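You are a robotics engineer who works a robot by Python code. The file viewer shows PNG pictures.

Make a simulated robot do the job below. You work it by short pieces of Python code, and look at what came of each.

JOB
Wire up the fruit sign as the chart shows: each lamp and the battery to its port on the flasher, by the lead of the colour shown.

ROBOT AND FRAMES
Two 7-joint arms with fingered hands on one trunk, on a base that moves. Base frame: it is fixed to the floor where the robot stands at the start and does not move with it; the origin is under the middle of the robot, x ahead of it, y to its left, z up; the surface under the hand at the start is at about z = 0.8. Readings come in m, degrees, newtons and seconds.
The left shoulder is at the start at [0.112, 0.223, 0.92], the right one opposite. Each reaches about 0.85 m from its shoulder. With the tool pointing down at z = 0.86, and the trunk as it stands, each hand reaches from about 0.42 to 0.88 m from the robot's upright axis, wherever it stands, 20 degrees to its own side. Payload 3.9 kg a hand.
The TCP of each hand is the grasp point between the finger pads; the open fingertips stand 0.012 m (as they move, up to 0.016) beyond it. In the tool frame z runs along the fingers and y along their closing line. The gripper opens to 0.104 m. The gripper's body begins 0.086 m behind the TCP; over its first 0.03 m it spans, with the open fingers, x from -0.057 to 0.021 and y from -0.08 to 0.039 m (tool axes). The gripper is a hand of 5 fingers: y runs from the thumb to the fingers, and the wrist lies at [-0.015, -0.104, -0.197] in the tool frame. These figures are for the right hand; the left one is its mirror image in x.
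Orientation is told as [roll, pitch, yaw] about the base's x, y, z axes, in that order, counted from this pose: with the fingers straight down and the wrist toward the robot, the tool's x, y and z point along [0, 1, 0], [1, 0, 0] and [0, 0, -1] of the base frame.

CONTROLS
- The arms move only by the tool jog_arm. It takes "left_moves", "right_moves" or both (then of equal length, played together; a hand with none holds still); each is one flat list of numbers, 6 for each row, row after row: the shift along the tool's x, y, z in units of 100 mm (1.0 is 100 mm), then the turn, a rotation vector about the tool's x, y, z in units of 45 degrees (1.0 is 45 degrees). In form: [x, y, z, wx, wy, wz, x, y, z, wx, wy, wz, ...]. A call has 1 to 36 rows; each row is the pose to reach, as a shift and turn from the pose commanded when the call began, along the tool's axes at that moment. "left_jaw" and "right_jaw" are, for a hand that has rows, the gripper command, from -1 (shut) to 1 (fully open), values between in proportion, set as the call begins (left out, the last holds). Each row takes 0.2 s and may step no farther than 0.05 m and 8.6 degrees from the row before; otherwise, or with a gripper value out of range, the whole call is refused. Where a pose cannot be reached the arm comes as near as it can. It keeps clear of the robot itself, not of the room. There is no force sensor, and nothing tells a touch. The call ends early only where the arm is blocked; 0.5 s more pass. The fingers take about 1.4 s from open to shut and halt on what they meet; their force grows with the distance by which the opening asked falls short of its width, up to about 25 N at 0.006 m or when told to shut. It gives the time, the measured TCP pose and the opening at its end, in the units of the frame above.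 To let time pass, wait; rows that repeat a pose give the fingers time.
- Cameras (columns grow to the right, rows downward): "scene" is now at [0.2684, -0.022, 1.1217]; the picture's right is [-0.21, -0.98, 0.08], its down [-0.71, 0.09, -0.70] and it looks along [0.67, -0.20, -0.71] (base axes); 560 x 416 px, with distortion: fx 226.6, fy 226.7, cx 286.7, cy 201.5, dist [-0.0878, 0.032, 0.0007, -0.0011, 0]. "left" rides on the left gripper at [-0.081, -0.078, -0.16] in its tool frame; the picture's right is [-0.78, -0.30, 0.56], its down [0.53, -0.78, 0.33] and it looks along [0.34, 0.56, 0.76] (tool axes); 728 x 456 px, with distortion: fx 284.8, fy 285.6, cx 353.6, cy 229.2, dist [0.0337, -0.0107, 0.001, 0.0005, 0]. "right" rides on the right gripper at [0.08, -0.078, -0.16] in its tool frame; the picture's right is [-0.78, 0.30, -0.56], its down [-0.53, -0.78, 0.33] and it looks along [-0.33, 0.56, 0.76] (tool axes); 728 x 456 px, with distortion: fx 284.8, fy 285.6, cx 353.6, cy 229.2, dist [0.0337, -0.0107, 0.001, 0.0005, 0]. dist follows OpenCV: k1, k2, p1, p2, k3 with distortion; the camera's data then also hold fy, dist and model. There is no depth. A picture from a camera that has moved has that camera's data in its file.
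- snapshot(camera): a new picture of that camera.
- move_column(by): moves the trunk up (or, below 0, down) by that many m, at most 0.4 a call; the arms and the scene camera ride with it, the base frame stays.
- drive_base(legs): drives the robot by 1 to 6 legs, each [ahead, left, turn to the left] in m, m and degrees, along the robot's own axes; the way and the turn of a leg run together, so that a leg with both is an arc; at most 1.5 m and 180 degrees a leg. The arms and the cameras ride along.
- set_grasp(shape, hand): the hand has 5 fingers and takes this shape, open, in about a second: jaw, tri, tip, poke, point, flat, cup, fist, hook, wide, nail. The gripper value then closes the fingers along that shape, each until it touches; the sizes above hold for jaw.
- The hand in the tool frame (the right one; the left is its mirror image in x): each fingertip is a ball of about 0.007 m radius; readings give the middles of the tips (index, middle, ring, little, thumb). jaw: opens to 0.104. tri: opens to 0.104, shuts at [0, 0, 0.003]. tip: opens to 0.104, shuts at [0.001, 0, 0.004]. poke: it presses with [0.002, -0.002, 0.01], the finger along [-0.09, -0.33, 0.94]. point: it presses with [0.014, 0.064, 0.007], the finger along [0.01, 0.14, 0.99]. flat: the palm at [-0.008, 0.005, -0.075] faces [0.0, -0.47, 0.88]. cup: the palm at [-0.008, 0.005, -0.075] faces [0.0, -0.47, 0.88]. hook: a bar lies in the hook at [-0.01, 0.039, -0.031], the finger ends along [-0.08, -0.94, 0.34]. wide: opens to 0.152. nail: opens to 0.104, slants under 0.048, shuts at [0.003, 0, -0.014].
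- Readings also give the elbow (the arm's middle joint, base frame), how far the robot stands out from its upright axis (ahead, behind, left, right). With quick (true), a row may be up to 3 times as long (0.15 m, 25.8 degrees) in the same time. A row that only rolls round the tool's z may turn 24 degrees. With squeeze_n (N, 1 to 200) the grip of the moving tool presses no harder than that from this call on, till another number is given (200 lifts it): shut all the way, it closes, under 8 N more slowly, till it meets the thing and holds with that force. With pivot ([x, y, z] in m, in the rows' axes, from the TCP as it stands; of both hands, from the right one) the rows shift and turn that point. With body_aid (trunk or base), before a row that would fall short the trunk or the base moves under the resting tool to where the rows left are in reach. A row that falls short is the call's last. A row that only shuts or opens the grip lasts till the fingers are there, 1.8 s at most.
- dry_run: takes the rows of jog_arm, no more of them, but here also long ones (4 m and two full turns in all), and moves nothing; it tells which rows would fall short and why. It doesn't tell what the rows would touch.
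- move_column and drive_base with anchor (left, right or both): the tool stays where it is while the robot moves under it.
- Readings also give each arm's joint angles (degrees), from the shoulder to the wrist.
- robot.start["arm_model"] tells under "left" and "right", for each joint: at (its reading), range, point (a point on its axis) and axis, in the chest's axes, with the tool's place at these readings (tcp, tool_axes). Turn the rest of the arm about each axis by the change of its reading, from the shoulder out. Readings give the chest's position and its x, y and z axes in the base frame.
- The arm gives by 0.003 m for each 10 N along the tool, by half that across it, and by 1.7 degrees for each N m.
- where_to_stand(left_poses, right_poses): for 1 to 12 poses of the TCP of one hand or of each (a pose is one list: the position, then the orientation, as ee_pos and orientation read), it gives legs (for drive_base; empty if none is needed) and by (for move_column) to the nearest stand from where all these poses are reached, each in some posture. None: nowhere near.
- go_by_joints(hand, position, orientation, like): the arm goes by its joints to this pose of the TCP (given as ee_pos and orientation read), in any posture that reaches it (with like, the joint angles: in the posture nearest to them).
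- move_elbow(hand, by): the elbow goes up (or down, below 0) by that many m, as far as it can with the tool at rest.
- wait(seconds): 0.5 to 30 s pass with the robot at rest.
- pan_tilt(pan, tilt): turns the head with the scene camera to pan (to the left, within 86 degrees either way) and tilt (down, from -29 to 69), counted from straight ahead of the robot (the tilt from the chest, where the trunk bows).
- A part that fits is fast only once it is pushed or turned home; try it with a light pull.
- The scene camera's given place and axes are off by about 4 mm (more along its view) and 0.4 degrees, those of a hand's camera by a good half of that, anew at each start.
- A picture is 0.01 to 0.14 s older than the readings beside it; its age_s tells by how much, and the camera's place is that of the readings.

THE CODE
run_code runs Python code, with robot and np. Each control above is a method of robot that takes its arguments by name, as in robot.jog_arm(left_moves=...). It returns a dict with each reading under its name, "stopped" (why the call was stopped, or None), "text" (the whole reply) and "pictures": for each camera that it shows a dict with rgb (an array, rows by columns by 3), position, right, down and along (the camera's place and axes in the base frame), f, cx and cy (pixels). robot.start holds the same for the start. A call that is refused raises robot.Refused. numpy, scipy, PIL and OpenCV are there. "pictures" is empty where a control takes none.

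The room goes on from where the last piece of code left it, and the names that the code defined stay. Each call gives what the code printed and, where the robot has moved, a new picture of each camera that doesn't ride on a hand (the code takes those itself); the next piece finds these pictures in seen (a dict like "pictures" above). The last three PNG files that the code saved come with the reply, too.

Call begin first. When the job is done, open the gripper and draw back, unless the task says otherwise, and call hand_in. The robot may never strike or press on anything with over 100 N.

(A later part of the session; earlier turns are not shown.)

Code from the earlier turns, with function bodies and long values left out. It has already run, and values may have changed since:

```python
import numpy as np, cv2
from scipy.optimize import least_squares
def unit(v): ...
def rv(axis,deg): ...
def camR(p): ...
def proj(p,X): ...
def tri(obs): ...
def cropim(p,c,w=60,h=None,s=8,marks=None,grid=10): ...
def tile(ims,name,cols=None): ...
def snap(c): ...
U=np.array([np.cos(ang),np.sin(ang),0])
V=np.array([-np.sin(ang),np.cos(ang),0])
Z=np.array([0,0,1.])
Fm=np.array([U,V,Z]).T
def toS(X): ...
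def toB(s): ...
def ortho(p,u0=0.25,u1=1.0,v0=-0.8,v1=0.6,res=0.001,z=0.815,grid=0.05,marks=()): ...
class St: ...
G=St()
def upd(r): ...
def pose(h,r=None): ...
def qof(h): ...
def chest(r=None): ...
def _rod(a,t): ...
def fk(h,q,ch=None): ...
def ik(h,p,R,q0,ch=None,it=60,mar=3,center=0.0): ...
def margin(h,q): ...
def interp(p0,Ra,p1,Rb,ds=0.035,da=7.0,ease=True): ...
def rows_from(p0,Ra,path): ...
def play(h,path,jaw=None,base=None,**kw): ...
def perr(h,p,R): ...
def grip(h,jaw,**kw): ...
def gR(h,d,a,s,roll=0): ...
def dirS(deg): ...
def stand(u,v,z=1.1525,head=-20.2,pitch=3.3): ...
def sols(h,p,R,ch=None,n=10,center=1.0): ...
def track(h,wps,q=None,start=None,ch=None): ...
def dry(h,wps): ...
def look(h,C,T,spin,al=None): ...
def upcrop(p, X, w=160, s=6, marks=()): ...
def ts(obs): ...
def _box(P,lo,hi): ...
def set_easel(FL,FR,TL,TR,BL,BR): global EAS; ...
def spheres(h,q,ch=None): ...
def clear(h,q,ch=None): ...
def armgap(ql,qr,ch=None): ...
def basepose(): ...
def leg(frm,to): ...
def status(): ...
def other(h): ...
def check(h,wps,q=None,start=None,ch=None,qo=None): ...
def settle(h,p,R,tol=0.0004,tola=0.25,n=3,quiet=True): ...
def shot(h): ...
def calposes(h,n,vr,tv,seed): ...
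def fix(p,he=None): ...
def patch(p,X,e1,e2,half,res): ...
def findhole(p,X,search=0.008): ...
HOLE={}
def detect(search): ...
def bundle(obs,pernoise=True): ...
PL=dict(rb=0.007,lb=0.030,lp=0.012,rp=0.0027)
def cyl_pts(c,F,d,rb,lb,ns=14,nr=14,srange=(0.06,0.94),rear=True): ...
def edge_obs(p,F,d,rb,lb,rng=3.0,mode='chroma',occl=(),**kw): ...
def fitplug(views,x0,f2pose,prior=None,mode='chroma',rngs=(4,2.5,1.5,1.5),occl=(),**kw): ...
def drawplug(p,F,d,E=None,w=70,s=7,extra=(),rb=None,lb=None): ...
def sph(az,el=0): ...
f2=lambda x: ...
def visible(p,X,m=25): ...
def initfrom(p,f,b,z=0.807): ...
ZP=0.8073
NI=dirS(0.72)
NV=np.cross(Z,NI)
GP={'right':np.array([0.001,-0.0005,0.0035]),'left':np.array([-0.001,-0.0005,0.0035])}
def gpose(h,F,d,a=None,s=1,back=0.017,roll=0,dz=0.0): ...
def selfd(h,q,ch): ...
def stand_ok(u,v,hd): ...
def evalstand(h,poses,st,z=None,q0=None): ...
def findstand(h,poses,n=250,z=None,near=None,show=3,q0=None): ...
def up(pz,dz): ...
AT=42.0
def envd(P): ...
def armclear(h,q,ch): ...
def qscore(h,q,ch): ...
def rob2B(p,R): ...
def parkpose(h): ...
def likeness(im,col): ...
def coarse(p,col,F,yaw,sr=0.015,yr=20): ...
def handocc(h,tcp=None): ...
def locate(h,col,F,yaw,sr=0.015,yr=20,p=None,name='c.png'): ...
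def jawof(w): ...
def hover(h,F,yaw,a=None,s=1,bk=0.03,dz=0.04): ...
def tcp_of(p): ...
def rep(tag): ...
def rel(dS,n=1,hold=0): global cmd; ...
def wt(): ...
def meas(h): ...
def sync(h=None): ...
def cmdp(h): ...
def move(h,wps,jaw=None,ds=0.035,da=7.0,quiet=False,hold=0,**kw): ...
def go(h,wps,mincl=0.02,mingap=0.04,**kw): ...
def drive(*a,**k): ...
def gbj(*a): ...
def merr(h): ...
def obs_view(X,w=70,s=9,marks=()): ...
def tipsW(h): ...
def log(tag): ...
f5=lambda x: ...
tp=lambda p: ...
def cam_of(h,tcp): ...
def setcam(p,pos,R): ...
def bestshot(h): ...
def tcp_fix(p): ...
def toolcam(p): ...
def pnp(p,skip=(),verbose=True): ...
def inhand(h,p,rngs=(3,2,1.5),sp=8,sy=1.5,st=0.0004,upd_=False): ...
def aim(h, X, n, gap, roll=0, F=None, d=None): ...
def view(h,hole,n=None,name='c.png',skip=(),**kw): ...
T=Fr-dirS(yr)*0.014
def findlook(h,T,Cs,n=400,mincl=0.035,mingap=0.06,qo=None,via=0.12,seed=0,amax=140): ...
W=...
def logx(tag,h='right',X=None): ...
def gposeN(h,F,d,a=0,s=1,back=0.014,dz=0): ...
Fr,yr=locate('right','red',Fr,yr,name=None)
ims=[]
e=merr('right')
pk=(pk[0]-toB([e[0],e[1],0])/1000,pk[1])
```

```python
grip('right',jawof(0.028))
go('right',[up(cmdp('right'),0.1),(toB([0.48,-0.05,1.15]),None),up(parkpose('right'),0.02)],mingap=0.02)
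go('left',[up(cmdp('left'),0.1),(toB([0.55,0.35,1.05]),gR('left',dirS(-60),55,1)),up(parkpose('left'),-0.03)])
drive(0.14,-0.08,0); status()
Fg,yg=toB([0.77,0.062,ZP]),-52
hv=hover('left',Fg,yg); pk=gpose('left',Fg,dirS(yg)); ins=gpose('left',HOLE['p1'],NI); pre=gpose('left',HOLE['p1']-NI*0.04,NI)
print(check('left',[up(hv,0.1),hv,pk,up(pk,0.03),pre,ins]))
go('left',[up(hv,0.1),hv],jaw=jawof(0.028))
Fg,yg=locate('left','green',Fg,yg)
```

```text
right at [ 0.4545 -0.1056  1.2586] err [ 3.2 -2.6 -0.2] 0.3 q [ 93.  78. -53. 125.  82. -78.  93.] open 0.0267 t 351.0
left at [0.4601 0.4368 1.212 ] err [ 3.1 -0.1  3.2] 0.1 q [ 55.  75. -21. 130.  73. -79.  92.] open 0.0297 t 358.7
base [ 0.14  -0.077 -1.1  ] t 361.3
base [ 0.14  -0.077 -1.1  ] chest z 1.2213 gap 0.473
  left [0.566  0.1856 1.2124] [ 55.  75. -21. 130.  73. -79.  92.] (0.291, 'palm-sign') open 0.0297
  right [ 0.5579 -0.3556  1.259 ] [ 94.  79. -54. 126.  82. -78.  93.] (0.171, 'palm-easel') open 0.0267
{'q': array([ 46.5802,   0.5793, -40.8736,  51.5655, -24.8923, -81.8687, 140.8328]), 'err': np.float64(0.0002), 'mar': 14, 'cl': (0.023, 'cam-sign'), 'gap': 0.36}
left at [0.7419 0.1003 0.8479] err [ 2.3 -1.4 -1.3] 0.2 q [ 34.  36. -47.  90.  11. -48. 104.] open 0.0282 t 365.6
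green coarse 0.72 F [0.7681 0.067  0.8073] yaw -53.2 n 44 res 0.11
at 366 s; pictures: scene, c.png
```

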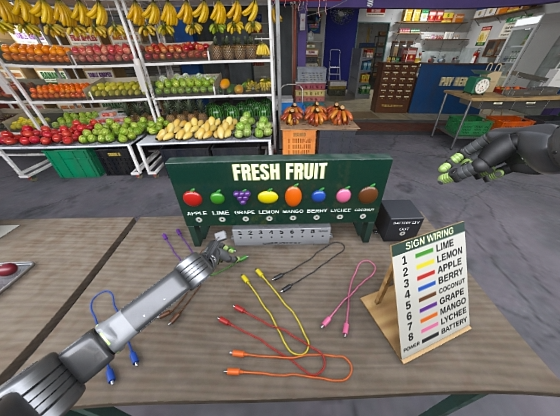

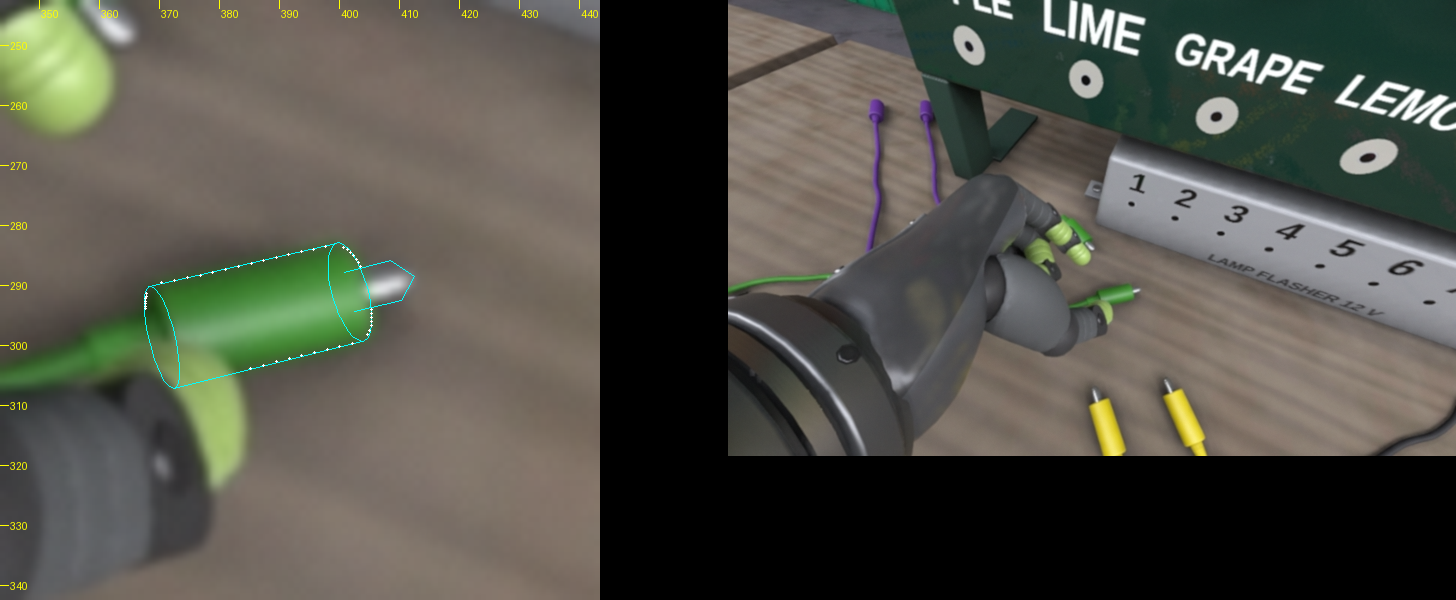

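```python
src=r'''
def fit_table(h,col,p,F,yaw,rngs=(3,2,1.5,1.5),z=None):
    z=ZP if z is None else z
    f=lambda x:(np.array([x[0],x[1],z]),sph(x[2]),PL['rb'],PL['lb'])
    pri=lambda x:np.array([(x[0]-F[0])/0.004,(x[1]-F[1])/0.004,(x[2]-np.radians(yaw))/0.15])
    x,s,E=fitplug([p],[F[0],F[1],np.radians(yaw)],f,prior=pri,mode='lum' if col=='black' else 'chroma',rngs=rngs,occl=handocc(h,tcp_fix(p)))
    return f(x)[0],float(np.degrees(x[2])),E[0],float(np.median(abs(s.fun[:-3]))*0.25)
def pick(h,col,F,yaw,a=None,s=1,back=0.016,sq=5,press=0.0,lift=0.012):
    a=AT if a is None else a; ims=[]
    pk=gpose(h,F,dirS(yaw),a,s,back); off=cmdp(h)[0]-meas(h)[0]
    move(h,[(pk[0]+off+Z*0.028,pk[1]),(pk[0]+off+Z*0.008,pk[1])],quiet=True,ds=0.02)
    p=bestshot(h); F,yaw,E,res=fit_table(h,col,p,F,yaw,(4,3,2,1.5)); pt,Rt=tcp_fix(p); ims.append(drawplug(p,F,dirS(yaw),E,w=80,s=5))
    pk=gpose(h,F,dirS(yaw),a,s,back); off=cmdp(h)[0]-pt; print('  near: F',toS(F),round(yaw,1),'res',round(res,2),'n',E['ok'].sum(),'off',(off@Fm*1000).round(1))
    move(h,(pk[0]+off-Z*press,pk[1]),ds=0.003,quiet=True); z1=tcp_fix(bestshot(h))[0][2]-pk[0][2]
    grip(h,-1,squeeze_n=sq); upd(robot.wait(seconds=0.5))
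    p=bestshot(h); pt,Rt=tcp_fix(p); z2=pt[2]-pk[0][2]; zz=0.5*0.0024+0.25*(z1+z2)
    p=setcam(p,p['position']+Z*(zz-z2),camR(p)); pt,Rt=tcp_fix(p)
    c=pt+Rt@(GP[h]*[1,0,1]); l=np.cross(Z,dirS(yaw)); F0=F+l*((c-F)@l)
    F,yaw,E,res=fit_table(h,col,p,F0,yaw); ims.append(drawplug(p,F,dirS(yaw),E,w=80,s=5))
    bk=float((F-c)@dirS(yaw))
    G.held[h]=dict(F=Rt.T@(F-pt),d=Rt.T@dirS(yaw),back=bk,col=col,a=a,s=s)
    print('  closed: heights',round(z1*1000,1),round(z2*1000,1),'open',G.r[h+'_opening'],'back',round(bk*1000,1),'F',G.held[h]['F'],'d',G.held[h]['d'],'res',round(res,2),'n',E['ok'].sum())
    move(h,up(cmdp(h),lift),ds=0.005,quiet=True)
    p=bestshot(h); Fh,dh,E=inhand(h,p); ims.append(drawplug(toolcam(p),Fh,dh,E,w=80,s=5)); G.ims=ims
    tile(ims,'pick.png')
'''
open('h13.py','w').write(src); exec(src)
pick('left','green',Fg,yg)
go('left',[aim('left',HOLE['p1']-NV*0.008,dirS(-25),0.05),aim('left',HOLE['p1'],NI,0.02)],ds=0.02,da=5)
view('left','p1')
```

```text
near: F [0.7677 0.0668 0.8073] -53.0 res 0.12 n 54 off [-3.   3.3 -1.6]
  closed: heights 2.6 1.7 open 0.0065 back 19.8 F [-0.0141 -0.0015  0.0184] d [-0.7415 -0.0191  0.6706] res 0.11 n 31
  inhand dx [ 0.3 -0.1 -0.1] rot [10.5  2.5] n 32 res 0.08 open 0.0062
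left at [0.7841 0.092  0.8503] err [1.7 1.1 1.8] 0.3 q [ 35.   3. -36.  66. -38. -78. 145.] open 0.0064 t 375.8
  pnp ['apple', 'lime', 'grape', 'p1', 'p2', 'p3'] shift [-0.9 -0.5 -0.1] rot [-0.08  0.08  0.05] res 0.15
  inhand dx [-0.4 -0.2 -0.1] rot [ 4.6 -0.3] n 30 res 0.08 open 0.0064
  tip-hole (in,left,up) [-10.49  -0.35   3.45] face gap 20.23 dir [-2.8  5.6] lag [0.6 1.2 0.6]
at 376 s; pictures: scene, pick.png, c.png
```

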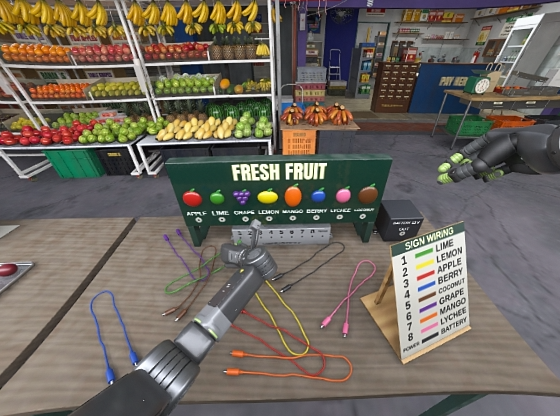

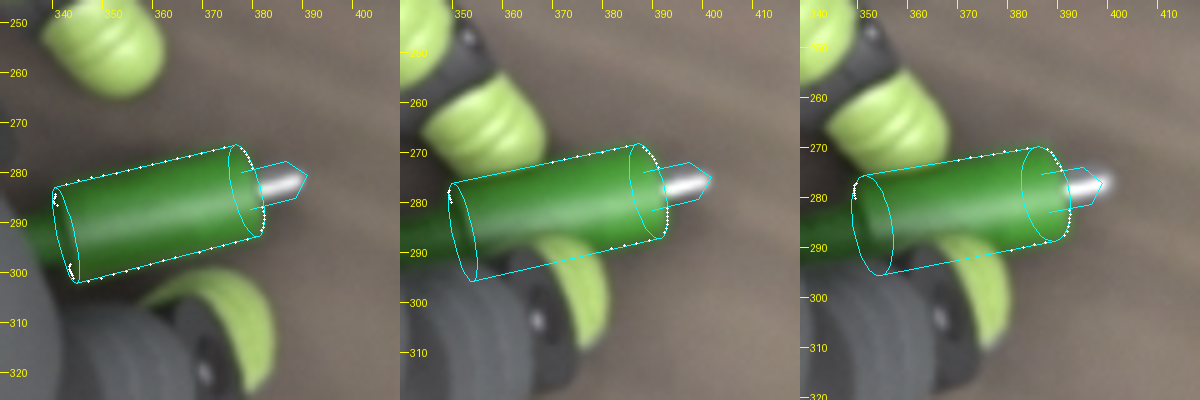

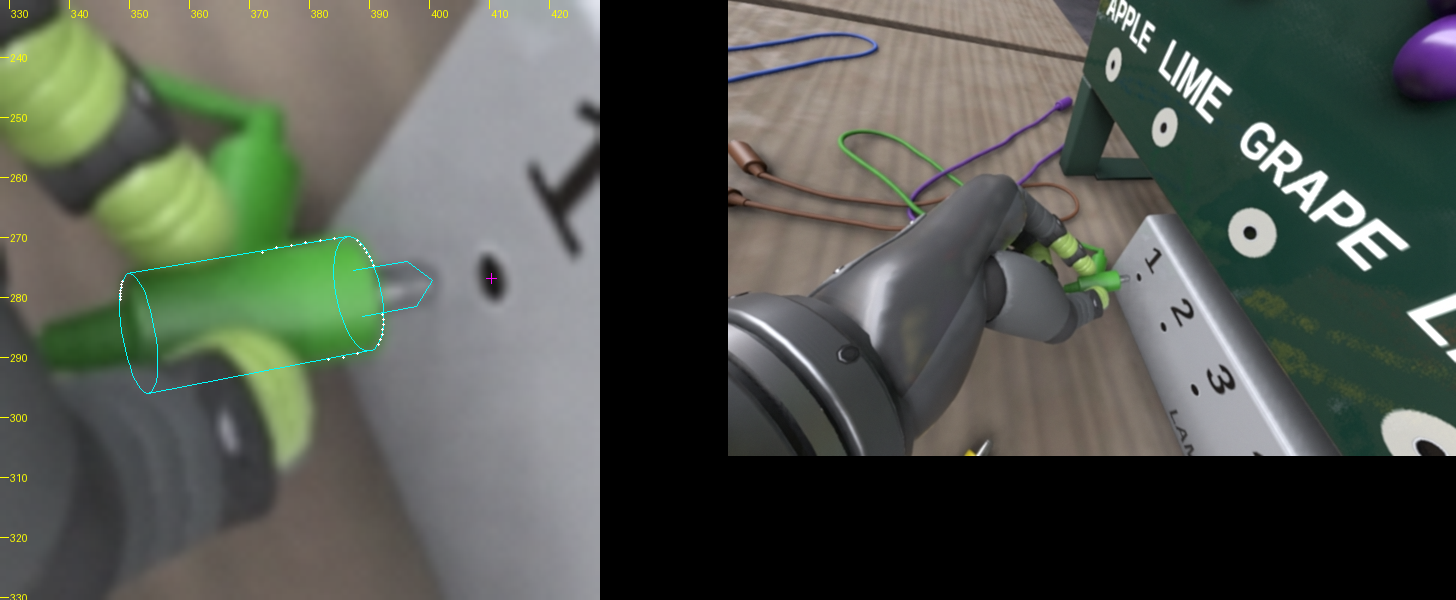

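```python
src=r'''
_inhand=inhand
def inhand(h,p,sp=1.2,sy=4,**k): return _inhand(h,p,sp=sp,sy=sy,**k)
def align(h,hole,gap,n=None,roll=0,tol=0.3,it=4,rot=True,**kw):
    n=NI if n is None else n; X=HOLE[hole]
    for k in range(it+1):
        (pt,Rt),Fw,dw=view(h,hole,n,name=None,**kw)
        tip=Fw+dw*PL['lp']; e=X-n*(gap-PL['lp'])-tip; el=e-n*(e@n); ang=np.degrees(np.arccos(min(1,dw@n)))
        if (np.linalg.norm(el)*1000<tol and abs(e@n)<0.0015 and (ang<1.5 or not rot)) or k==it: break
        pc,Rc=cmdp(h); dR=np.eye(3)
        if rot and ang>0.8: dR=rv(np.cross(dw,n),ang)
        move(h,(pc+(tip+e+dR@(pt-tip))-pt,dR@Rc),ds=0.004,da=3,quiet=True)
    tile([G.vim,G.vraw],'c.png'); return np.linalg.norm(el)*1000
'''
open('h13.py','a').write(src); exec(src)
G.held['left']['x']=np.zeros(5)
align('left','p1',0.013)
```

```text
pnp ['apple', 'lime', 'grape', 'p1', 'p2', 'p3'] shift [-1.1 -0.5 -0.1] rot [-0.07  0.08  0.04] res 0.12
  inhand dx [-0.1 -0.1 -2.1] rot [ 0.  -2.7] n 30 res 0.06 open 0.0064
  tip-hole (in,left,up) [-10.43  -1.58   3.78] face gap 20.03 dir [-5.2 10. ] lag [0.4 1.1 0.6]
  pnp ['apple', 'lime', 'grape', 'p1', 'p2', 'p3'] shift [0.1 0.4 0.2] rot [-0.05  0.04  0.08] res 0.07
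  inhand dx [-2.9 -0.1 -0. ] rot [ 0.  -1.3] n 9 res 0.14 open 0.0027
  tip-hole (in,left,up) [-5.96 -0.12  1.67] face gap 15.76 dir [1.4 0.4] lag [ 0.4  0.3 -0. ]
  pnp ['apple', 'lime', 'grape', 'p1', 'p2', 'p3'] shift [0.6 0.5 0.5] rot [-0.11  0.09  0.01] res 0.08
  inhand dx [-5. -0. -0.] rot [-0.  -3.1] n 12 res 0.2 open 0.0
  tip-hole (in,left,up) [-5.63 -0.16  0.72] face gap 15.42 dir [-1.7 -0.1] lag [0.1 0.9 0.7]
  pnp ['apple', 'lime', 'grape', 'p1', 'p2', 'p3'] shift [-0.  -0.2  1. ] rot [-0.05  0.04  0.05] res 0.11
  inhand dx [-6.3 -0.1 -0.1] rot [ 0.1 -6.9] n 10 res 0.15 open 0.0
  tip-hole (in,left,up) [-4.7  -2.37 -0.07] face gap 14.47 dir [-4.  -0.3] lag [-0.   0.2  0.8]
  pnp ['lime', 'grape', 'p1', 'p2', 'p3'] shift [0.  0.7 0.6] rot [-0.06 -0.01 -0.03] res 0.12
  inhand dx [-7.5 -0.2 -0.1] rot [-0.1 -5.4] n 15 res 0.27 open 0.0
  tip-hole (in,left,up) [-3.77  0.27  0.51] face gap 13.57 dir [1.5 0.5] lag [ 0.6 -0.   1.1]
at 383 s; pictures: scene, c.png
```

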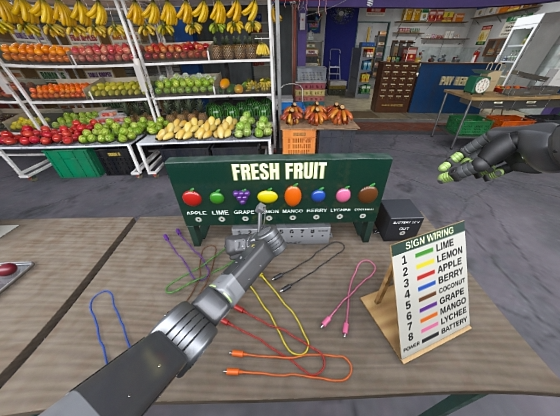

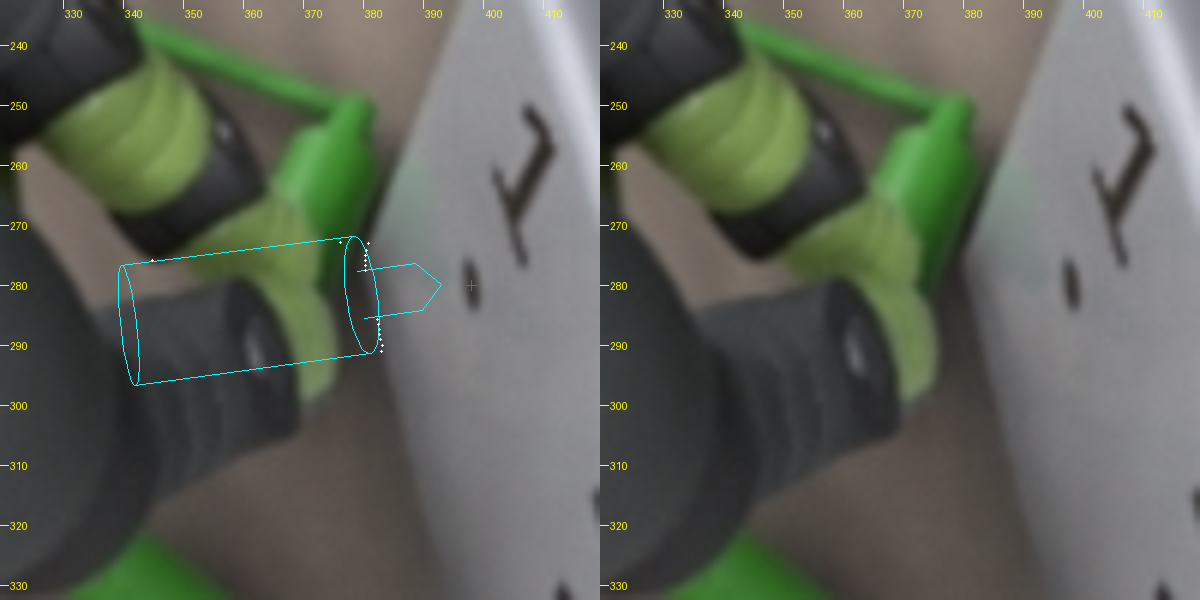

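```python
G.held.pop('left')
move('left',(cmdp('left')[0]-U*0.04+Z*0.01,None),jaw=jawof(0.028))
go('left',[(toB([0.66,0.12,0.95]),gR('left',dirS(-40),42,1)),(toB([0.60,0.2,1.0]),gR('left',dirS(-70),30,1))])
p=bestshot('left'); ortho(p,0.45,0.9,-0.15,0.5,res=0.0005,z=ZP).save('o.png')
src=r'''
def _caps(ch,rad):
    P=[];Rr=[]
    for a,b,ra,rb in zip(ch[:-1],ch[1:],rad[:-1],rad[1:]):
        n=max(2,int(np.linalg.norm(np.array(b)-a)/0.004))
        for t in np.linspace(0,1,n): P.append(np.array(a)*(1-t)+np.array(b)*t); Rr.append(ra*(1-t)+rb*t)
    return P,Rr
def handmodel(h,shape,w=0.0):
    # w: extra half opening beyond a held plug
    C=[]
    if shape=='nail':
        C.append(([(0.003,0.012+w,-0.014),(0.004,0.029+w,-0.016),(0.008,0.043+w*.6,-0.035),(0.012,0.028,-0.072)],[0.0075,0.008,0.008,0.01]))
        C.append(([(0.003,-0.013-w,-0.015),(0.003,-0.036-w,-0.022),(0.002,-0.040-w*.5,-0.052),(0.0,-0.028,-0.088)],[0.0085,0.009,0.011,0.014]))
    else:
        xi=0.009 if shape=='tri' else 0.001
        C.append(([(xi,0.011+w,0.004),(xi*.8+0.002,0.022+w,-0.013),(0.01,0.030+w*.6,-0.037),(0.012,0.026,-0.072)],[0.007,0.0075,0.008,0.01]))
        C.append(([(0,-0.013-w,0.003),(0,-0.024-w,-0.022),(0,-0.031-w*.5,-0.051),(0,-0.027,-0.088)],[0.008,0.009,0.011,0.014]))
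    if shape=='tri': C.append(([(-0.009,0.011+w,0.004),(-0.009,0.022+w,-0.013),(-0.009,0.030+w*.6,-0.037),(-0.009,0.028,-0.072)],[0.007,0.0075,0.008,0.01]))
    else: C.append(([(-0.009,-0.004,-0.047),(-0.009,0.003,-0.033),(-0.009,0.029,-0.035),(-0.009,0.028,-0.072)],[0.007,0.0075,0.008,0.01]))
    C.append(([(-0.025,-0.008,-0.054),(-0.025,0.002,-0.040),(-0.026,0.027,-0.039),(-0.028,0.027,-0.075)],[0.007,0.0075,0.008,0.01]))
    C.append(([(-0.037,-0.008,-0.062),(-0.04,0.002,-0.048),(-0.043,0.022,-0.049),(-0.046,0.022,-0.08)],[0.007,0.007,0.0075,0.01]))
    for x in (0.006,-0.016,-0.04): C.append(([(x,0.02,-0.083),(x*0.8-0.003,-0.03,-0.11)],[0.017,0.022]))
    C.append(([(-0.015,-0.045,-0.118),(-0.015,-0.075,-0.158),(-0.015,-0.104,-0.197)],[0.034,0.034,0.046]))
    C.append(([(0.01,-0.07,-0.15),(0.075,-0.085,-0.168)],[0.007,0.007])); C.append(([(0.083,-0.084,-0.168),(0.086,-0.087,-0.172)],[0.021,0.021]))
    P=[];Rr=[]
    for c,r_ in C:
        a,b=_caps(c,r_); P+=a; Rr+=b
    return np.array(P)*[1 if h=='right' else -1,1,1],np.array(Rr)
def handgap(A,TA,B,TB):
    a=A[0]@TA[1].T+TA[0]; b=B[0]@TB[1].T+TB[0]
    D=np.linalg.norm(a[:,None]-b[None],axis=2)-A[1][:,None]-B[1][None]; i,j=np.unravel_index(D.argmin(),D.shape)
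    return round(float(D[i,j])*1000,1),A[0][i].round(3),B[0][j].round(3)
def gposeN(h,F,d,s=-1,back=0.007,roll=0,a=0):
    R=gR(h,d,a,s,roll); g=np.array([0.003*(1 if h=='right' else -1),-0.0005,-0.0135]); return np.array(F)-unit(d)*back-R@g,R
def gposeT(h,F,d,a=55,s=1,back=0.0195,roll=0):
    R=gR(h,d,a,s,roll); g=np.array([0,-0.001,0.0035]); return np.array(F)-unit(d)*back-R@g,R
'''
open('h14.py','w').write(src); exec(src)
d=np.array([0,-1.,0]); F=np.zeros(3)
A=handmodel('right','nail'); TA=gposeN('right',F-Z*0.0,d); TA=(TA[0]+Z*0.002,TA[1])
for a in (45,55,65):
  for roll in range(-120,121,30):
    TB=gposeT('left',F,d,a,1,roll=roll)
    print(a,roll,handgap(A,TA,handmodel('left','tri'),TB),handgap(A,TA,handmodel('left','tri',0.007),TB)[0])
```

```text
left at [0.7575 0.0887 0.8613] err [ 0.9 -1.6  3. ] 0.4 q [ 41.   1. -41.  64. -28. -97. 144.] open 0.0272 t 383.8
left at [0.5993 0.2005 1.0022] err [-0.7  0.5  2.2] 0.0 q [ 24.  70. -24. 123.  52. -59.  75.] open 0.0275 t 388.0
45 -120 (0.7, array([ 0.003,  0.012, -0.014]), array([-0.   , -0.013,  0.003])) 3.5
45 -90 (2.4, array([ 0.003,  0.012, -0.014]), array([-0.009,  0.011,  0.004])) 7.4
45 -60 (-3.0, array([ 0.003,  0.012, -0.014]), array([-0.009,  0.011,  0.004])) 2.2
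45 -30 (-7.8, array([ 0.003,  0.012, -0.014]), array([-0.009,  0.011,  0.004])) -5.3
45 0 (-20.8, array([ 0.086, -0.087, -0.172]), array([-0.063, -0.082, -0.165])) -20.8
45 30 (-2.9, array([ 0.003,  0.012, -0.014]), array([-0.009,  0.011,  0.004])) -1.1
45 60 (2.1, array([ 0.003, -0.013, -0.015]), array([-0.009,  0.011,  0.004])) 3.4
45 90 (-3.3, array([ 0.003, -0.013, -0.015]), array([-0.009,  0.011,  0.004])) 2.3
45 120 (-8.4, array([ 0.003, -0.013, -0.015]), array([-0.009,  0.011,  0.004])) -5.0
55 -120 (0.8, array([ 0.003,  0.012, -0.014]), array([-0.   , -0.013,  0.003])) 3.6
55 -90 (2.5, array([ 0.003,  0.012, -0.014]), array([-0.009,  0.011,  0.004])) 7.4
55 -60 (-2.9, array([ 0.003,  0.012, -0.014]), array([-0.009,  0.011,  0.004])) 2.2
55 -30 (-7.0, array([ 0.003,  0.012, -0.014]), array([-0.009,  0.011,  0.004])) -5.2
55 0 (-18.6, array([ 0.086, -0.087, -0.172]), array([-0.083, -0.084, -0.168])) -18.6
55 30 (-1.4, array([ 0.003,  0.012, -0.014]), array([-0.009,  0.011,  0.004])) 0.4
55 60 (2.1, array([ 0.003, -0.013, -0.015]), array([-0.009,  0.011,  0.004])) 4.5
55 90 (-3.3, array([ 0.003, -0.013, -0.015]), array([-0.009,  0.011,  0.004])) 2.3
55 120 (-7.8, array([ 0.003, -0.013, -0.015]), array([-0.009,  0.011,  0.004])) -4.9
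65 -120 (0.9, array([ 0.003,  0.012, -0.014]), array([-0.   , -0.013,  0.003])) 3.7
65 -90 (2.8, array([ 0.003,  0.012, -0.014]), array([-0.009,  0.011,  0.004])) 7.4
65 -60 (-2.3, array([ 0.003,  0.012, -0.014]), array([-0.009,  0.011,  0.004])) 2.2
65 -30 (-5.9, array([ 0.003,  0.012, -0.014]), array([-0.009,  0.011,  0.004])) -4.6
65 0 (-4.6, array([ 0.003,  0.012, -0.014]), array([-0.009,  0.011,  0.004])) -5.4
65 30 (-0.4, array([ 0.003, -0.013, -0.015]), array([-0.   , -0.013,  0.003])) 0.8
65 60 (1.8, array([ 0.003,  0.012, -0.014]), array([0.009, 0.011, 0.004])) 3.4
65 90 (-2.8, array([ 0.003, -0.013, -0.015]), array([-0.009,  0.011,  0.004])) 2.6
65 120 (-6.7, array([ 0.003, -0.013, -0.015]), array([-0.009,  0.011,  0.004])) -4.4
at 388 s; pictures: scene, o.png
```

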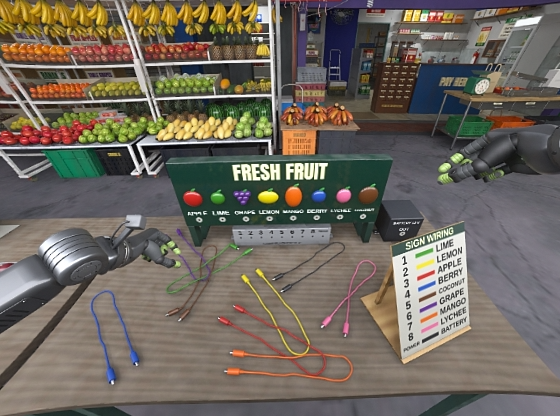

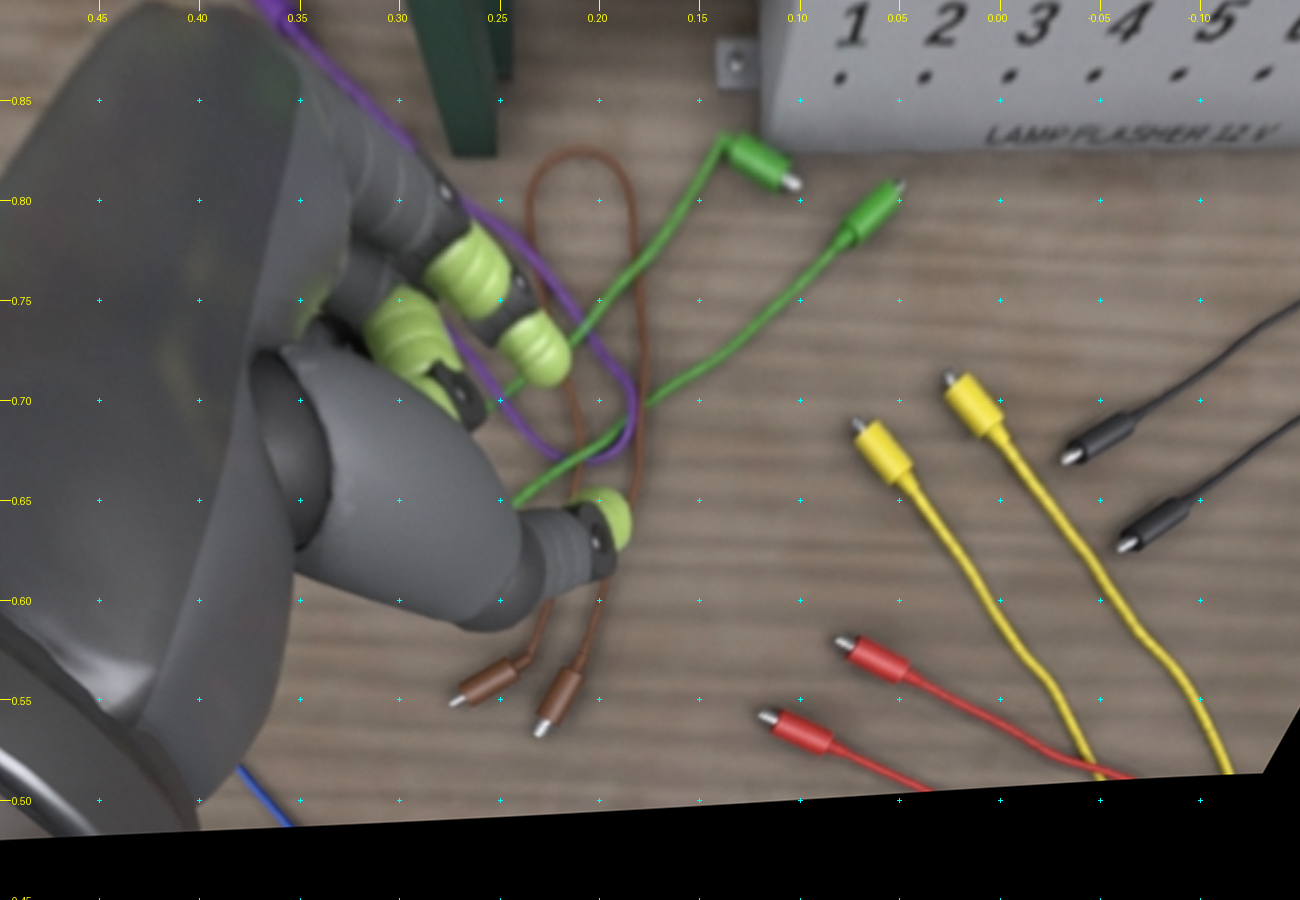

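```python
src=r'''
AC=55.0; HB=0.007; TB_=0.0195
def hposes(hh,F,yaw,Fh,yh,hroll=20,a=None):
    a=AC if a is None else a; hi=other(hh); sg=1 if hh=='right' else -1
    pk=gposeN(hh,F,dirS(yaw),back=HB); ho=gposeN(hh,Fh,dirS(yh),back=HB,roll=-hroll*sg)
    tk=gposeT(hi,Fh,dirS(yh),a,1,TB_,roll=(58-hroll)*sg)
    return [up(pk,0.05),pk,up(pk,0.04),ho],[(tk[0]-tk[1][:,2]*0.05,tk[1]),tk]
def insposes(hi,hole,a=None,roll=0,n=None):
    n=NI if n is None else n; a=AC if a is None else a
    return [gposeT(hi,HOLE[hole]-n*0.08+Z*0.02,n,a,1,TB_,roll),gposeT(hi,HOLE[hole],n,a,1,TB_,roll)]
QH=np.array([70,35,-85,100,40,-85,80.]); QI=np.array([45,45,-55,105,15,-55,125.])
def findstand2(jobs,n=200,near=None,show=True,z=None):
    rs=np.random.RandomState(1); res=[]; near=basepose() if near is None else near
    def tr(st):
        if not stand_ok(*st): return
        sc=9; A=[]
        for h,poses,q0 in jobs:
            s,QQ=evalstand(h,poses,st,z,q0); sc=min(sc,s); A.append(QQ)
            if sc<-0.4: break
        res.append((min(sc,1.0)-0.15*np.hypot(st[0]-near[0],st[1]-near[1])-0.001*abs(st[2]-near[2]),sc,st,A))
    tr(tuple(near))
    for k in range(n): tr((rs.uniform(-0.15,0.24),rs.uniform(-0.35,0.5),rs.uniform(-45,45)))
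    for k in range(n//2):
        b=max(res,key=lambda r:r[0])[2]; tr((b[0]+rs.randn()*0.025,b[1]+rs.randn()*0.04,b[2]+rs.randn()*6))
    res.sort(key=lambda r:-r[0]); _,sc,st,A=res[0]; ch=stand(st[0],st[1],z or G.r['chest position'][2],st[2]-20.2)
    if show:
        print('stand',np.round(st,3),'score',round(sc,2))
        for (h,_,_),QQ in zip(jobs,A):
            for q in QQ: print('   ',h,q.round(0),clear(h,q,ch),round(selfd(h,q,ch),3))
    return tuple(float(x) for x in st),A
'''
open('h14.py','a').write(src); exec(src)
Fr,yr=toB([0.54,0.113,ZP]),65
for yh in (65,85):
    HP,IP=hposes('left',Fr,yr,toB([0.55,0.11,0.89]),yh)
    st,A=findstand2([('left',HP,QH),('right',IP+insposes('right','p3'),QI)],n=150)
st,A=findstand2([('right',insposes('right','p3'),QI)],n=100,near=(0.05,0.2,0))
```

```text
stand [ 0.081  0.019 27.662] score 0.81
    left [ 64.   8. -86.  86.  44. -55.  31.] (0.109, 'palm-table') 0.137
    left [ 60.   7. -88.  80.  41. -49.  30.] (0.059, 'palm-table') 0.127
    left [ 64.   8. -86.  85.  43. -54.  31.] (0.099, 'palm-table') 0.135
    left [ 74.  -4. -86.  68.  65. -72.  20.] (0.135, 'palm-table') 0.131
    right [ -3.  36. -50. 124. -74. -70. 130.] (0.089, 'flange-table') 0.065
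    right [  2.  31. -50. 115. -72. -66. 131.] (0.063, 'wrist-table') 0.096
    right [ 27.   1. -18.  79. -54. -93. 146.] (0.066, 'elbow-table') 0.043
    right [ 40.   2. -16.  55. -52. -82. 153.] (0.066, 'palm-table') 0.078
stand [ 0.085 -0.001 32.124] score 0.69
    left [ 65.   6. -86.  83.  47. -53.  25.] (0.109, 'palm-table') 0.134
    left [ 61.   5. -88.  77.  44. -47.  24.] (0.059, 'palm-table') 0.123
    left [ 64.   6. -87.  82.  46. -52.  25.] (0.099, 'palm-table') 0.132
    left [ 72.  -8. -83.  67.  56. -77.  37.] (0.135, 'palm-table') 0.123
    right [ -9.  51. -41. 125. -73. -50. 145.] (0.083, 'wrist-table') 0.116
    right [ -1.  43. -43. 116. -72. -46. 143.] (0.06, 'wrist-table') 0.131
    right [ 25.   1. -14.  81. -57. -94. 145.] (0.061, 'elbow-table') 0.039
    right [ 37.   3. -11.  58. -54. -84. 152.] (0.066, 'palm-table') 0.074
stand [0.082 0.248 4.106] score 1.05
    right [ 26.   5. -16.  81. -45. -71. 132.] (0.086, 'palm-table') 0.052
    right [ 42.   2. -17.  52. -47. -61. 142.] (0.066, 'palm-table') 0.083
at 388 s; pictures: none, as the robot has not moved
```

```python
src=r'''
def handocc(h,tcp=None,m=0.0008):
    p,R=tcp or pose(h); sh=G.r[h+'_shape']; T=np.array(G.r[h+'_fingertips']); w=(T[0][1]-T[4][1]-0.024)/2
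    P,rad=handmodel(h,sh,max(w,-0.001)); k=(P[:,2]>-0.06)
    return [(p+R@c,r_+m) for c,r_ in zip(P[k],rad[k])]
def setshape(h,sh,w=0.027):
    if G.r[h+'_shape']!=sh: upd(robot.set_grasp(shape=sh,hand=h))
    grip(h,jawof(w),squeeze_n=200)
def hoverN(h,F,yaw,dz=0.05,fw=0.02):
    p,R=gposeN(h,F,dirS(yaw),back=HB); return (p+dirS(yaw)*fw+Z*dz,R)
'''
open('h14.py','a').write(src); exec(src)
go('left',up(parkpose('left'),-0.03))
drive(0.08,0.02,27,turn_first=False); status()
setshape('left','nail',0.026); setshape('right','tri',0.027)
hv=hoverN('left',Fr,yr); print(check('left',[up(hv,0.12),hv]))
go('left',[up(hv,0.12),hv])
Fr,yr=locate('left','red',Fr,yr)
```

```text
left at [0.5635 0.1847 1.212 ] err [-1.6 -0.4  1.4] 0.3 q [ 50.  72. -14. 131.  72. -83.  91.] open 0.0275 t 390.3
base [ 0.079  0.017 25.8  ] t 393.0
base [ 0.079  0.017 25.8  ] chest z 1.2226 gap 0.473
  left [0.3377 0.4444 1.2115] [ 50.  72. -14. 131.  72. -83.  91.] (0.452, 'palm-table') open 0.0275
  right [ 0.5756 -0.0412  1.2598] [ 93.  79. -54. 126.  81. -77.  93.] (0.171, 'elbow-easel') open 0.0267
{'q': array([ 55.7838,   8.9151, -74.9468,  81.3094,  43.2665, -57.0525,  19.3082]), 'err': np.float64(0.0), 'mar': 12, 'cl': (0.109, 'palm-table'), 'gap': 0.185}
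left at [0.5485 0.1286 0.8464] err [1.3 1.3 2.6] 0.2 q [ 56.  10. -75.  82.  43. -58.  20.] open 0.0261 t 405.0
red coarse 0.76 F [0.5403 0.1121 0.8073] yaw 65.1 n 56 res 0.04
at 405 s; pictures: scene, c.png
```

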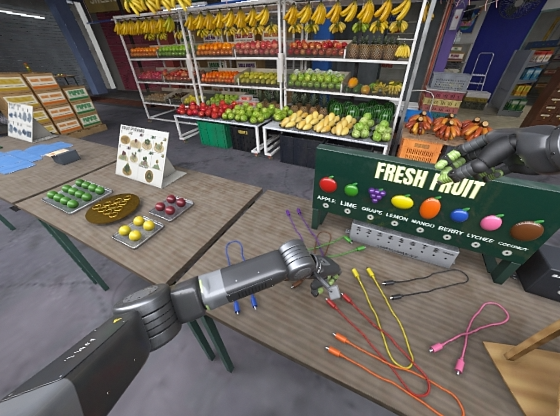

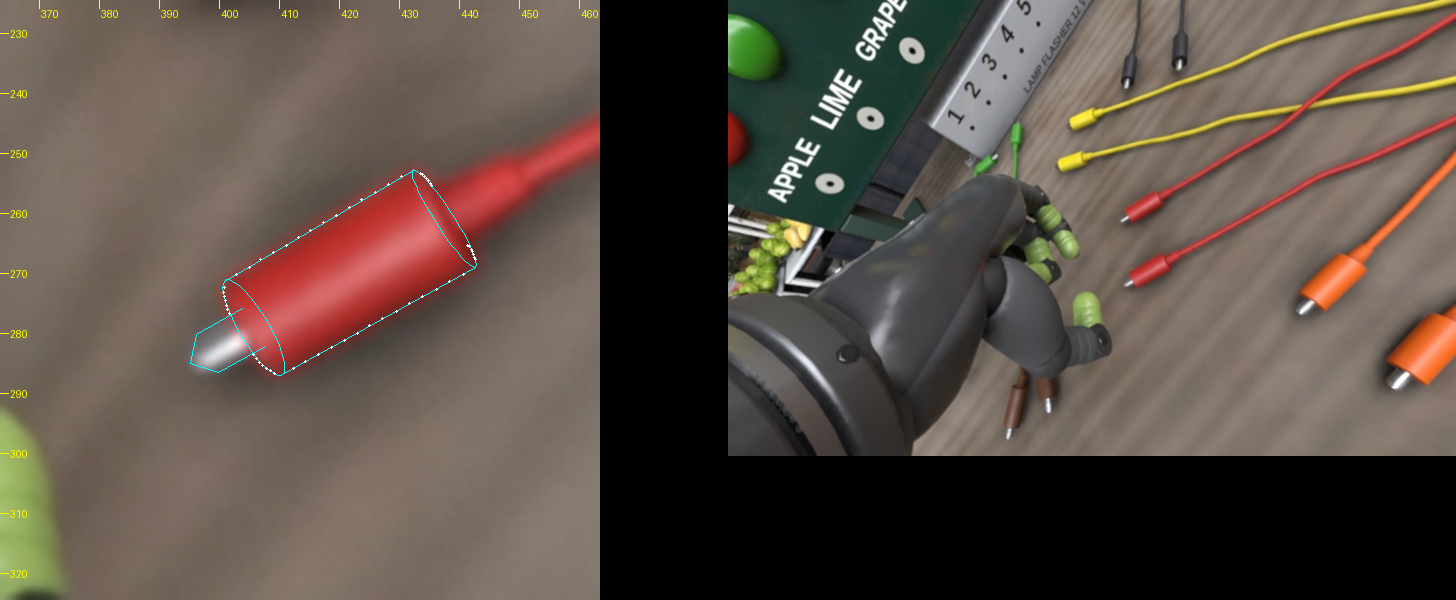

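```python
src=r'''
def hm(h):
    T=np.array(G.r[h+'_fingertips']); return handmodel(h,G.r[h+'_shape'],max((T[0][1]-T[4][1]-0.024)/2,-0.001))
def pickN(h,col,F,yaw,back=None,sq=5,press=0.0005,lift=0.016,s=-1):
    back=HB if back is None else back; ims=[]; G.held.pop(h,None)
    pk=gposeN(h,F,dirS(yaw),s,back); off=cmdp(h)[0]-meas(h)[0]
    move(h,[(pk[0]+off+Z*0.03,pk[1]),(pk[0]+off+Z*0.009,pk[1])],quiet=True,ds=0.02)
    p=bestshot(h); F,yaw,E,res=fit_table(h,col,p,F,yaw,(4,3,2,1.5)); pt,Rt=tcp_fix(p); ims.append(drawplug(p,F,dirS(yaw),E,w=80,s=5))
    pk=gposeN(h,F,dirS(yaw),s,back); off=cmdp(h)[0]-pt; print('  near: F',toS(F),round(yaw,1),'res',round(res,2),'n',E['ok'].sum(),'off',(off@Fm*1000).round(1))
    if res>0.3 or E['ok'].sum()<15: tile(ims,'pick.png'); raise Exception('bad fit')
    move(h,(pk[0]+off-Z*press,pk[1]),ds=0.003,quiet=True); z1=tcp_fix(bestshot(h))[0][2]-pk[0][2]
    grip(h,-1,squeeze_n=sq); upd(robot.wait(seconds=0.5))
    p=bestshot(h); pt,Rt=tcp_fix(p); z2=pt[2]-pk[0][2]
    c=pt+Rt@np.array([0.003*(1 if h=='right' else -1),-0.001,-0.0135]); l=np.cross(Z,dirS(yaw)); F0=F+l*((c-F)@l)
    F,yaw,E,res=fit_table(h,col,p,F0,yaw); ims.append(drawplug(p,F,dirS(yaw),E,w=80,s=5))
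    bk=float((F-c)@dirS(yaw))
    G.held[h]=dict(F=Rt.T@(F-pt),d=Rt.T@dirS(yaw),back=bk,col=col,a=0,s=s,op=G.r[h+'_opening'])
    print('  closed: heights',round(z1*1000,1),round(z2*1000,1),'open',G.r[h+'_opening'],'back',round(bk*1000,1),'res',round(res,2),'n',E['ok'].sum())
    move(h,up(cmdp(h),lift),ds=0.006,quiet=True)
    p=bestshot(h); Fh,dh,E=inhand(h,p,sp=5); ims.append(drawplug(toolcam(p),Fh,dh,E,w=80,s=5)); G.ims=ims
    tile(ims,'pick.png'); chk(h)
def chk(h,lim=0.003):
    if G.r[h+'_opening']<lim: raise Exception('plug lost: opening %.4f'%G.r[h+'_opening'])
def heldW(h,tcp=None):
    pt,Rt=tcp or meas(h); H=G.held[h]; return pt+Rt@H.get('Fc',H['F']),Rt@H.get('dc',H['d'])
def fit2(h,col,F0,d0,name='c.png',sF=0.002,sd=0.15,rngs=(4,3,2,1.5,1.5),cams=('left','right')):
    ps=[bestshot(k) for k in cams]; occ=handocc('left',meas('left'))+handocc('right',meas('right'))
    e1=unit(np.cross(d0,Z)); e2=np.cross(e1,d0); x=np.zeros(5+2*len(ps))
    def f(x): return F0+x[:3],unit(d0+e1*x[3]+e2*x[4])
    mode='lum' if col=='black' else 'chroma'
    for rng in rngs:
        F,d=f(x); E=[]; sh=lambda x,i:setcam(ps[i],ps[i]['position']+camR(ps[i])[:,:2]@x[5+2*i:7+2*i],camR(ps[i]))
        for i,p in enumerate(ps):
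            c=p['position']; D=np.linalg.norm(F-d*0.014-c)
            E.append(edge_obs(sh(x,i),F,d,PL['rb'],PL['lb'],rng,mode,[o for o in occ if np.linalg.norm(o[0]-c)<D+0.03 and np.linalg.norm(np.cross(o[0]-c,unit(F-d*0.014-c)))<0.04]))
        def res(x):
            F,d=f(x); r=[]
            for i,e in enumerate(E):
                q=sh(x,i); m=proj(q,cyl_pts(q['position'],F,d,PL['rb'],PL['lb'])[0]); z=(((m-e['xy'])*e['n']).sum(1)*e['w'])[e['ok']]/0.35
                c=max(1,rng*0.8); r.append(np.sign(z)*c*np.sqrt(np.log1p((z/c)**2)))
            return np.concatenate(r+[x[:3]/sF,x[3:5]/sd,x[5:]/0.0005])
        s=least_squares(res,x,x_scale=0.001,max_nfev=20); x=s.x
    F,d=f(x); print('  fit2 F',toS(F),'dF',(x[:3]@Fm*1000).round(1),'yaw',round(np.degrees(np.arctan2(d@V,d@U)),1),'pitch',round(np.degrees(np.arcsin(d[2])),1),'n',[int(e['ok'].sum()) for e in E],'res',round(float(np.median(abs(s.fun[:-len(x)]))*0.35),2),'shifts',(x[5:]*1000).round(1))
    G.ps=[sh(x,i) for i in range(len(ps))]; G.fims=[drawplug(q,F,d,e,w=90,s=6) for q,e in zip(G.ps,E)]
    if name: tile(G.fims,name)
    return F,d
'''
open('h15.py','w').write(src); exec(src)
Fh_,yh_=toB([0.545,0.11,0.89]),65
HP,IP=hposes('left',Fr,yr,Fh_,yh_); tk=IP[1]; wt_=(tk[0]-tk[1][:,2]*0.08,tk[1])
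print([handgap(hm('left'),q,hm('right'),wt_)[0] for q in HP+[cmdp('left')]])
W=[(wt_[0]+Z*0.12-V*0.05,gR('right',dirS(65),55,1)),wt_]; print(check('right',W))
go('right',W,mingap=-0.01)
pickN('left','red',Fr,yr)
move('left',HP[3],ds=0.012,da=4); chk('left')
inhand('left',bestshot('left'),sp=5)
Fw,dw=fit2('left','red',*heldW('left'))
```

```text
[44.9, 21.7, 42.4, 55.4, 60.8]
{'q': array([  53.6806,   40.3047, -120.3528,  126.7246,  -50.6286, -114.0985,  150.3255]), 'err': np.float64(0.074), 'mar': 0, 'cl': (0.005, 'elbow-easel'), 'gap': 0.035}
Traceback (most recent call last):
  File "code60", line 54, in <module>
    go('right',W,mingap=-0.01)
    ~~^^^^^^^^^^^^^^^^^^^^^^^^
Exception: unsafe {'q': array([  53.6806,   40.3047, -120.3528,  126.7246,  -50.6286, -114.0985,  150.3255]), 'err': np.float64(0.074), 'mar': 0, 'cl': (0.005, 'elbow-easel'), 'gap': 0.035}
at 405 s; pictures: none, as the robot has not moved
```

```python
src=r'''
def tipclear(h,q,ch=None):
    p,R,_,_=fk(h,q,ch); return min(float(d.min()) for d in envd(p[None]).values())-0.035
def checkj(h,q1,q0=None,ch=None,qo=None):
    q0=qof(h) if q0 is None else q0; qo=qof(other(h)) if qo is None else qo; n=int(np.abs(q1-q0).max()/6)+2
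    Q=[q0+(q1-q0)*t for t in np.linspace(0,1,n)]; ch=ch or chest()
    return dict(cl=min(clear(h,q,ch) for q in Q),tip=round(min(tipclear(h,q,ch) for q in Q),3),gap=min(armgap(q,qo,ch) if h=='left' else armgap(qo,q,ch) for q in Q),self=round(min(selfd(h,q,ch) for q in Q),3))
def goj(h,p,R,like,mincl=0.04,mingap=0.04,run=True):
    q,e=ik(h,p,R,like,mar=4); c=checkj(h,q); print('  goj',h,q.round(0),round(e,4),c)
    if e>0.002 or c['cl'][0]<mincl or c['tip']<mincl-0.01 or c['gap']<mingap: raise Exception('unsafe joint move')
    if run: gbj(h,p,R,q)
    return q
'''
open('h15.py','a').write(src); exec(src)
w2=(wt_[0]+Z*0.06-V*0.04,wt_[1])
for like in ([-3,36,-50,124,-74,-70,130],[20,50,-65,128,-55,-70,135]):
    try: q=goj('right',*w2,like,run=False); print(check('right',[wt_,tk],q,w2))
    except Exception as e: print(e)
```

```text
goj right [ -9.  46. -47. 140. -67. -72. 123.] 0.0019 {'cl': (0.065, 'fore-easel'), 'tip': 0.128, 'gap': 0.042, 'self': np.float64(0.025)}
{'q': array([  3.0473,  29.2991, -51.1383, 111.663 , -70.9409, -64.269 , 130.8974]), 'err': np.float64(0.0), 'mar': 10, 'cl': (0.064, 'wrist-table'), 'gap': -0.01}
  goj right [ 10.  53. -69. 140. -65. -86. 129.] 0.0019 {'cl': (0.069, 'fore-easel'), 'tip': 0.12, 'gap': 0.042, 'self': np.float64(0.025)}
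{'q': array([ 17.0855,  36.1127, -69.1856, 111.6595, -63.9921, -77.8206, 136.8262]), 'err': np.float64(0.0), 'mar': 10, 'cl': (0.064, 'wrist-table'), 'gap': -0.01}
at 405 s; pictures: none, as the robot has not moved
```

```python
w2=(wt_[0]+Z*0.04,wt_[1]); print(handgap(hm('left'),cmdp('left'),hm('right'),w2))
goj('right',*w2,[5,40,-58,130,-65,-75,130],mingap=0.0)
move('right',wt_)
pickN('left','red',Fr,yr)
move('left',HP[3],ds=0.012,da=4); chk('left')
inhand('left',bestshot('left'),sp=5)
Fw,dw=fit2('left','red',*heldW('left'))
```

```text
(41.8, array([-0.083, -0.084, -0.168]), array([ 0.   , -0.033, -0.027]))
  goj right [  3.  41. -59. 134. -67. -79. 123.] 0.0 {'cl': (0.049, 'elbow-easel'), 'tip': 0.118, 'gap': 0.022, 'self': np.float64(0.036)}
right gbj [0.4812 0.0426 0.9699] [  8.  44. -66. 134. -66. -83. 125.] t 409.5
right at [0.4825 0.042  0.9283] err [ 0.6 -0.5 -0.1] 0.3 q [  6.  43. -66. 127. -70. -81. 132.] open 0.0262 t 410.4
  near: F [0.5406 0.1113 0.8073] 65.0 res 0.05 n 56 off [ 1.2 -0.9  2.6]
  closed: heights 0.9 1.1 open 0.0081 back 8.5 res 0.07 n 36
  inhand dx [-0.2 -0.1  0.1] rot [-0.3  1. ] n 35 res 0.06 open 0.0081
left at [0.5394 0.107  0.8763] err [-0.1 -1.1 -0.8] 0.2 q [ 66.  -3. -78.  68.  57. -76.  17.] open 0.008 t 419.0
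  inhand dx [-0.4 -0.1  0.3] rot [-1.5  1. ] n 35 res 0.08 open 0.008
  fit2 F [0.5441 0.1114 0.8871] dF [ 0.2  0.7 -0.9] yaw 63.4 pitch 2.0 n [35, 18] res 0.04 shifts [ 0.1  0.2  0.2 -0.2]
at 419 s; pictures: scene, pick.png, c.png
```

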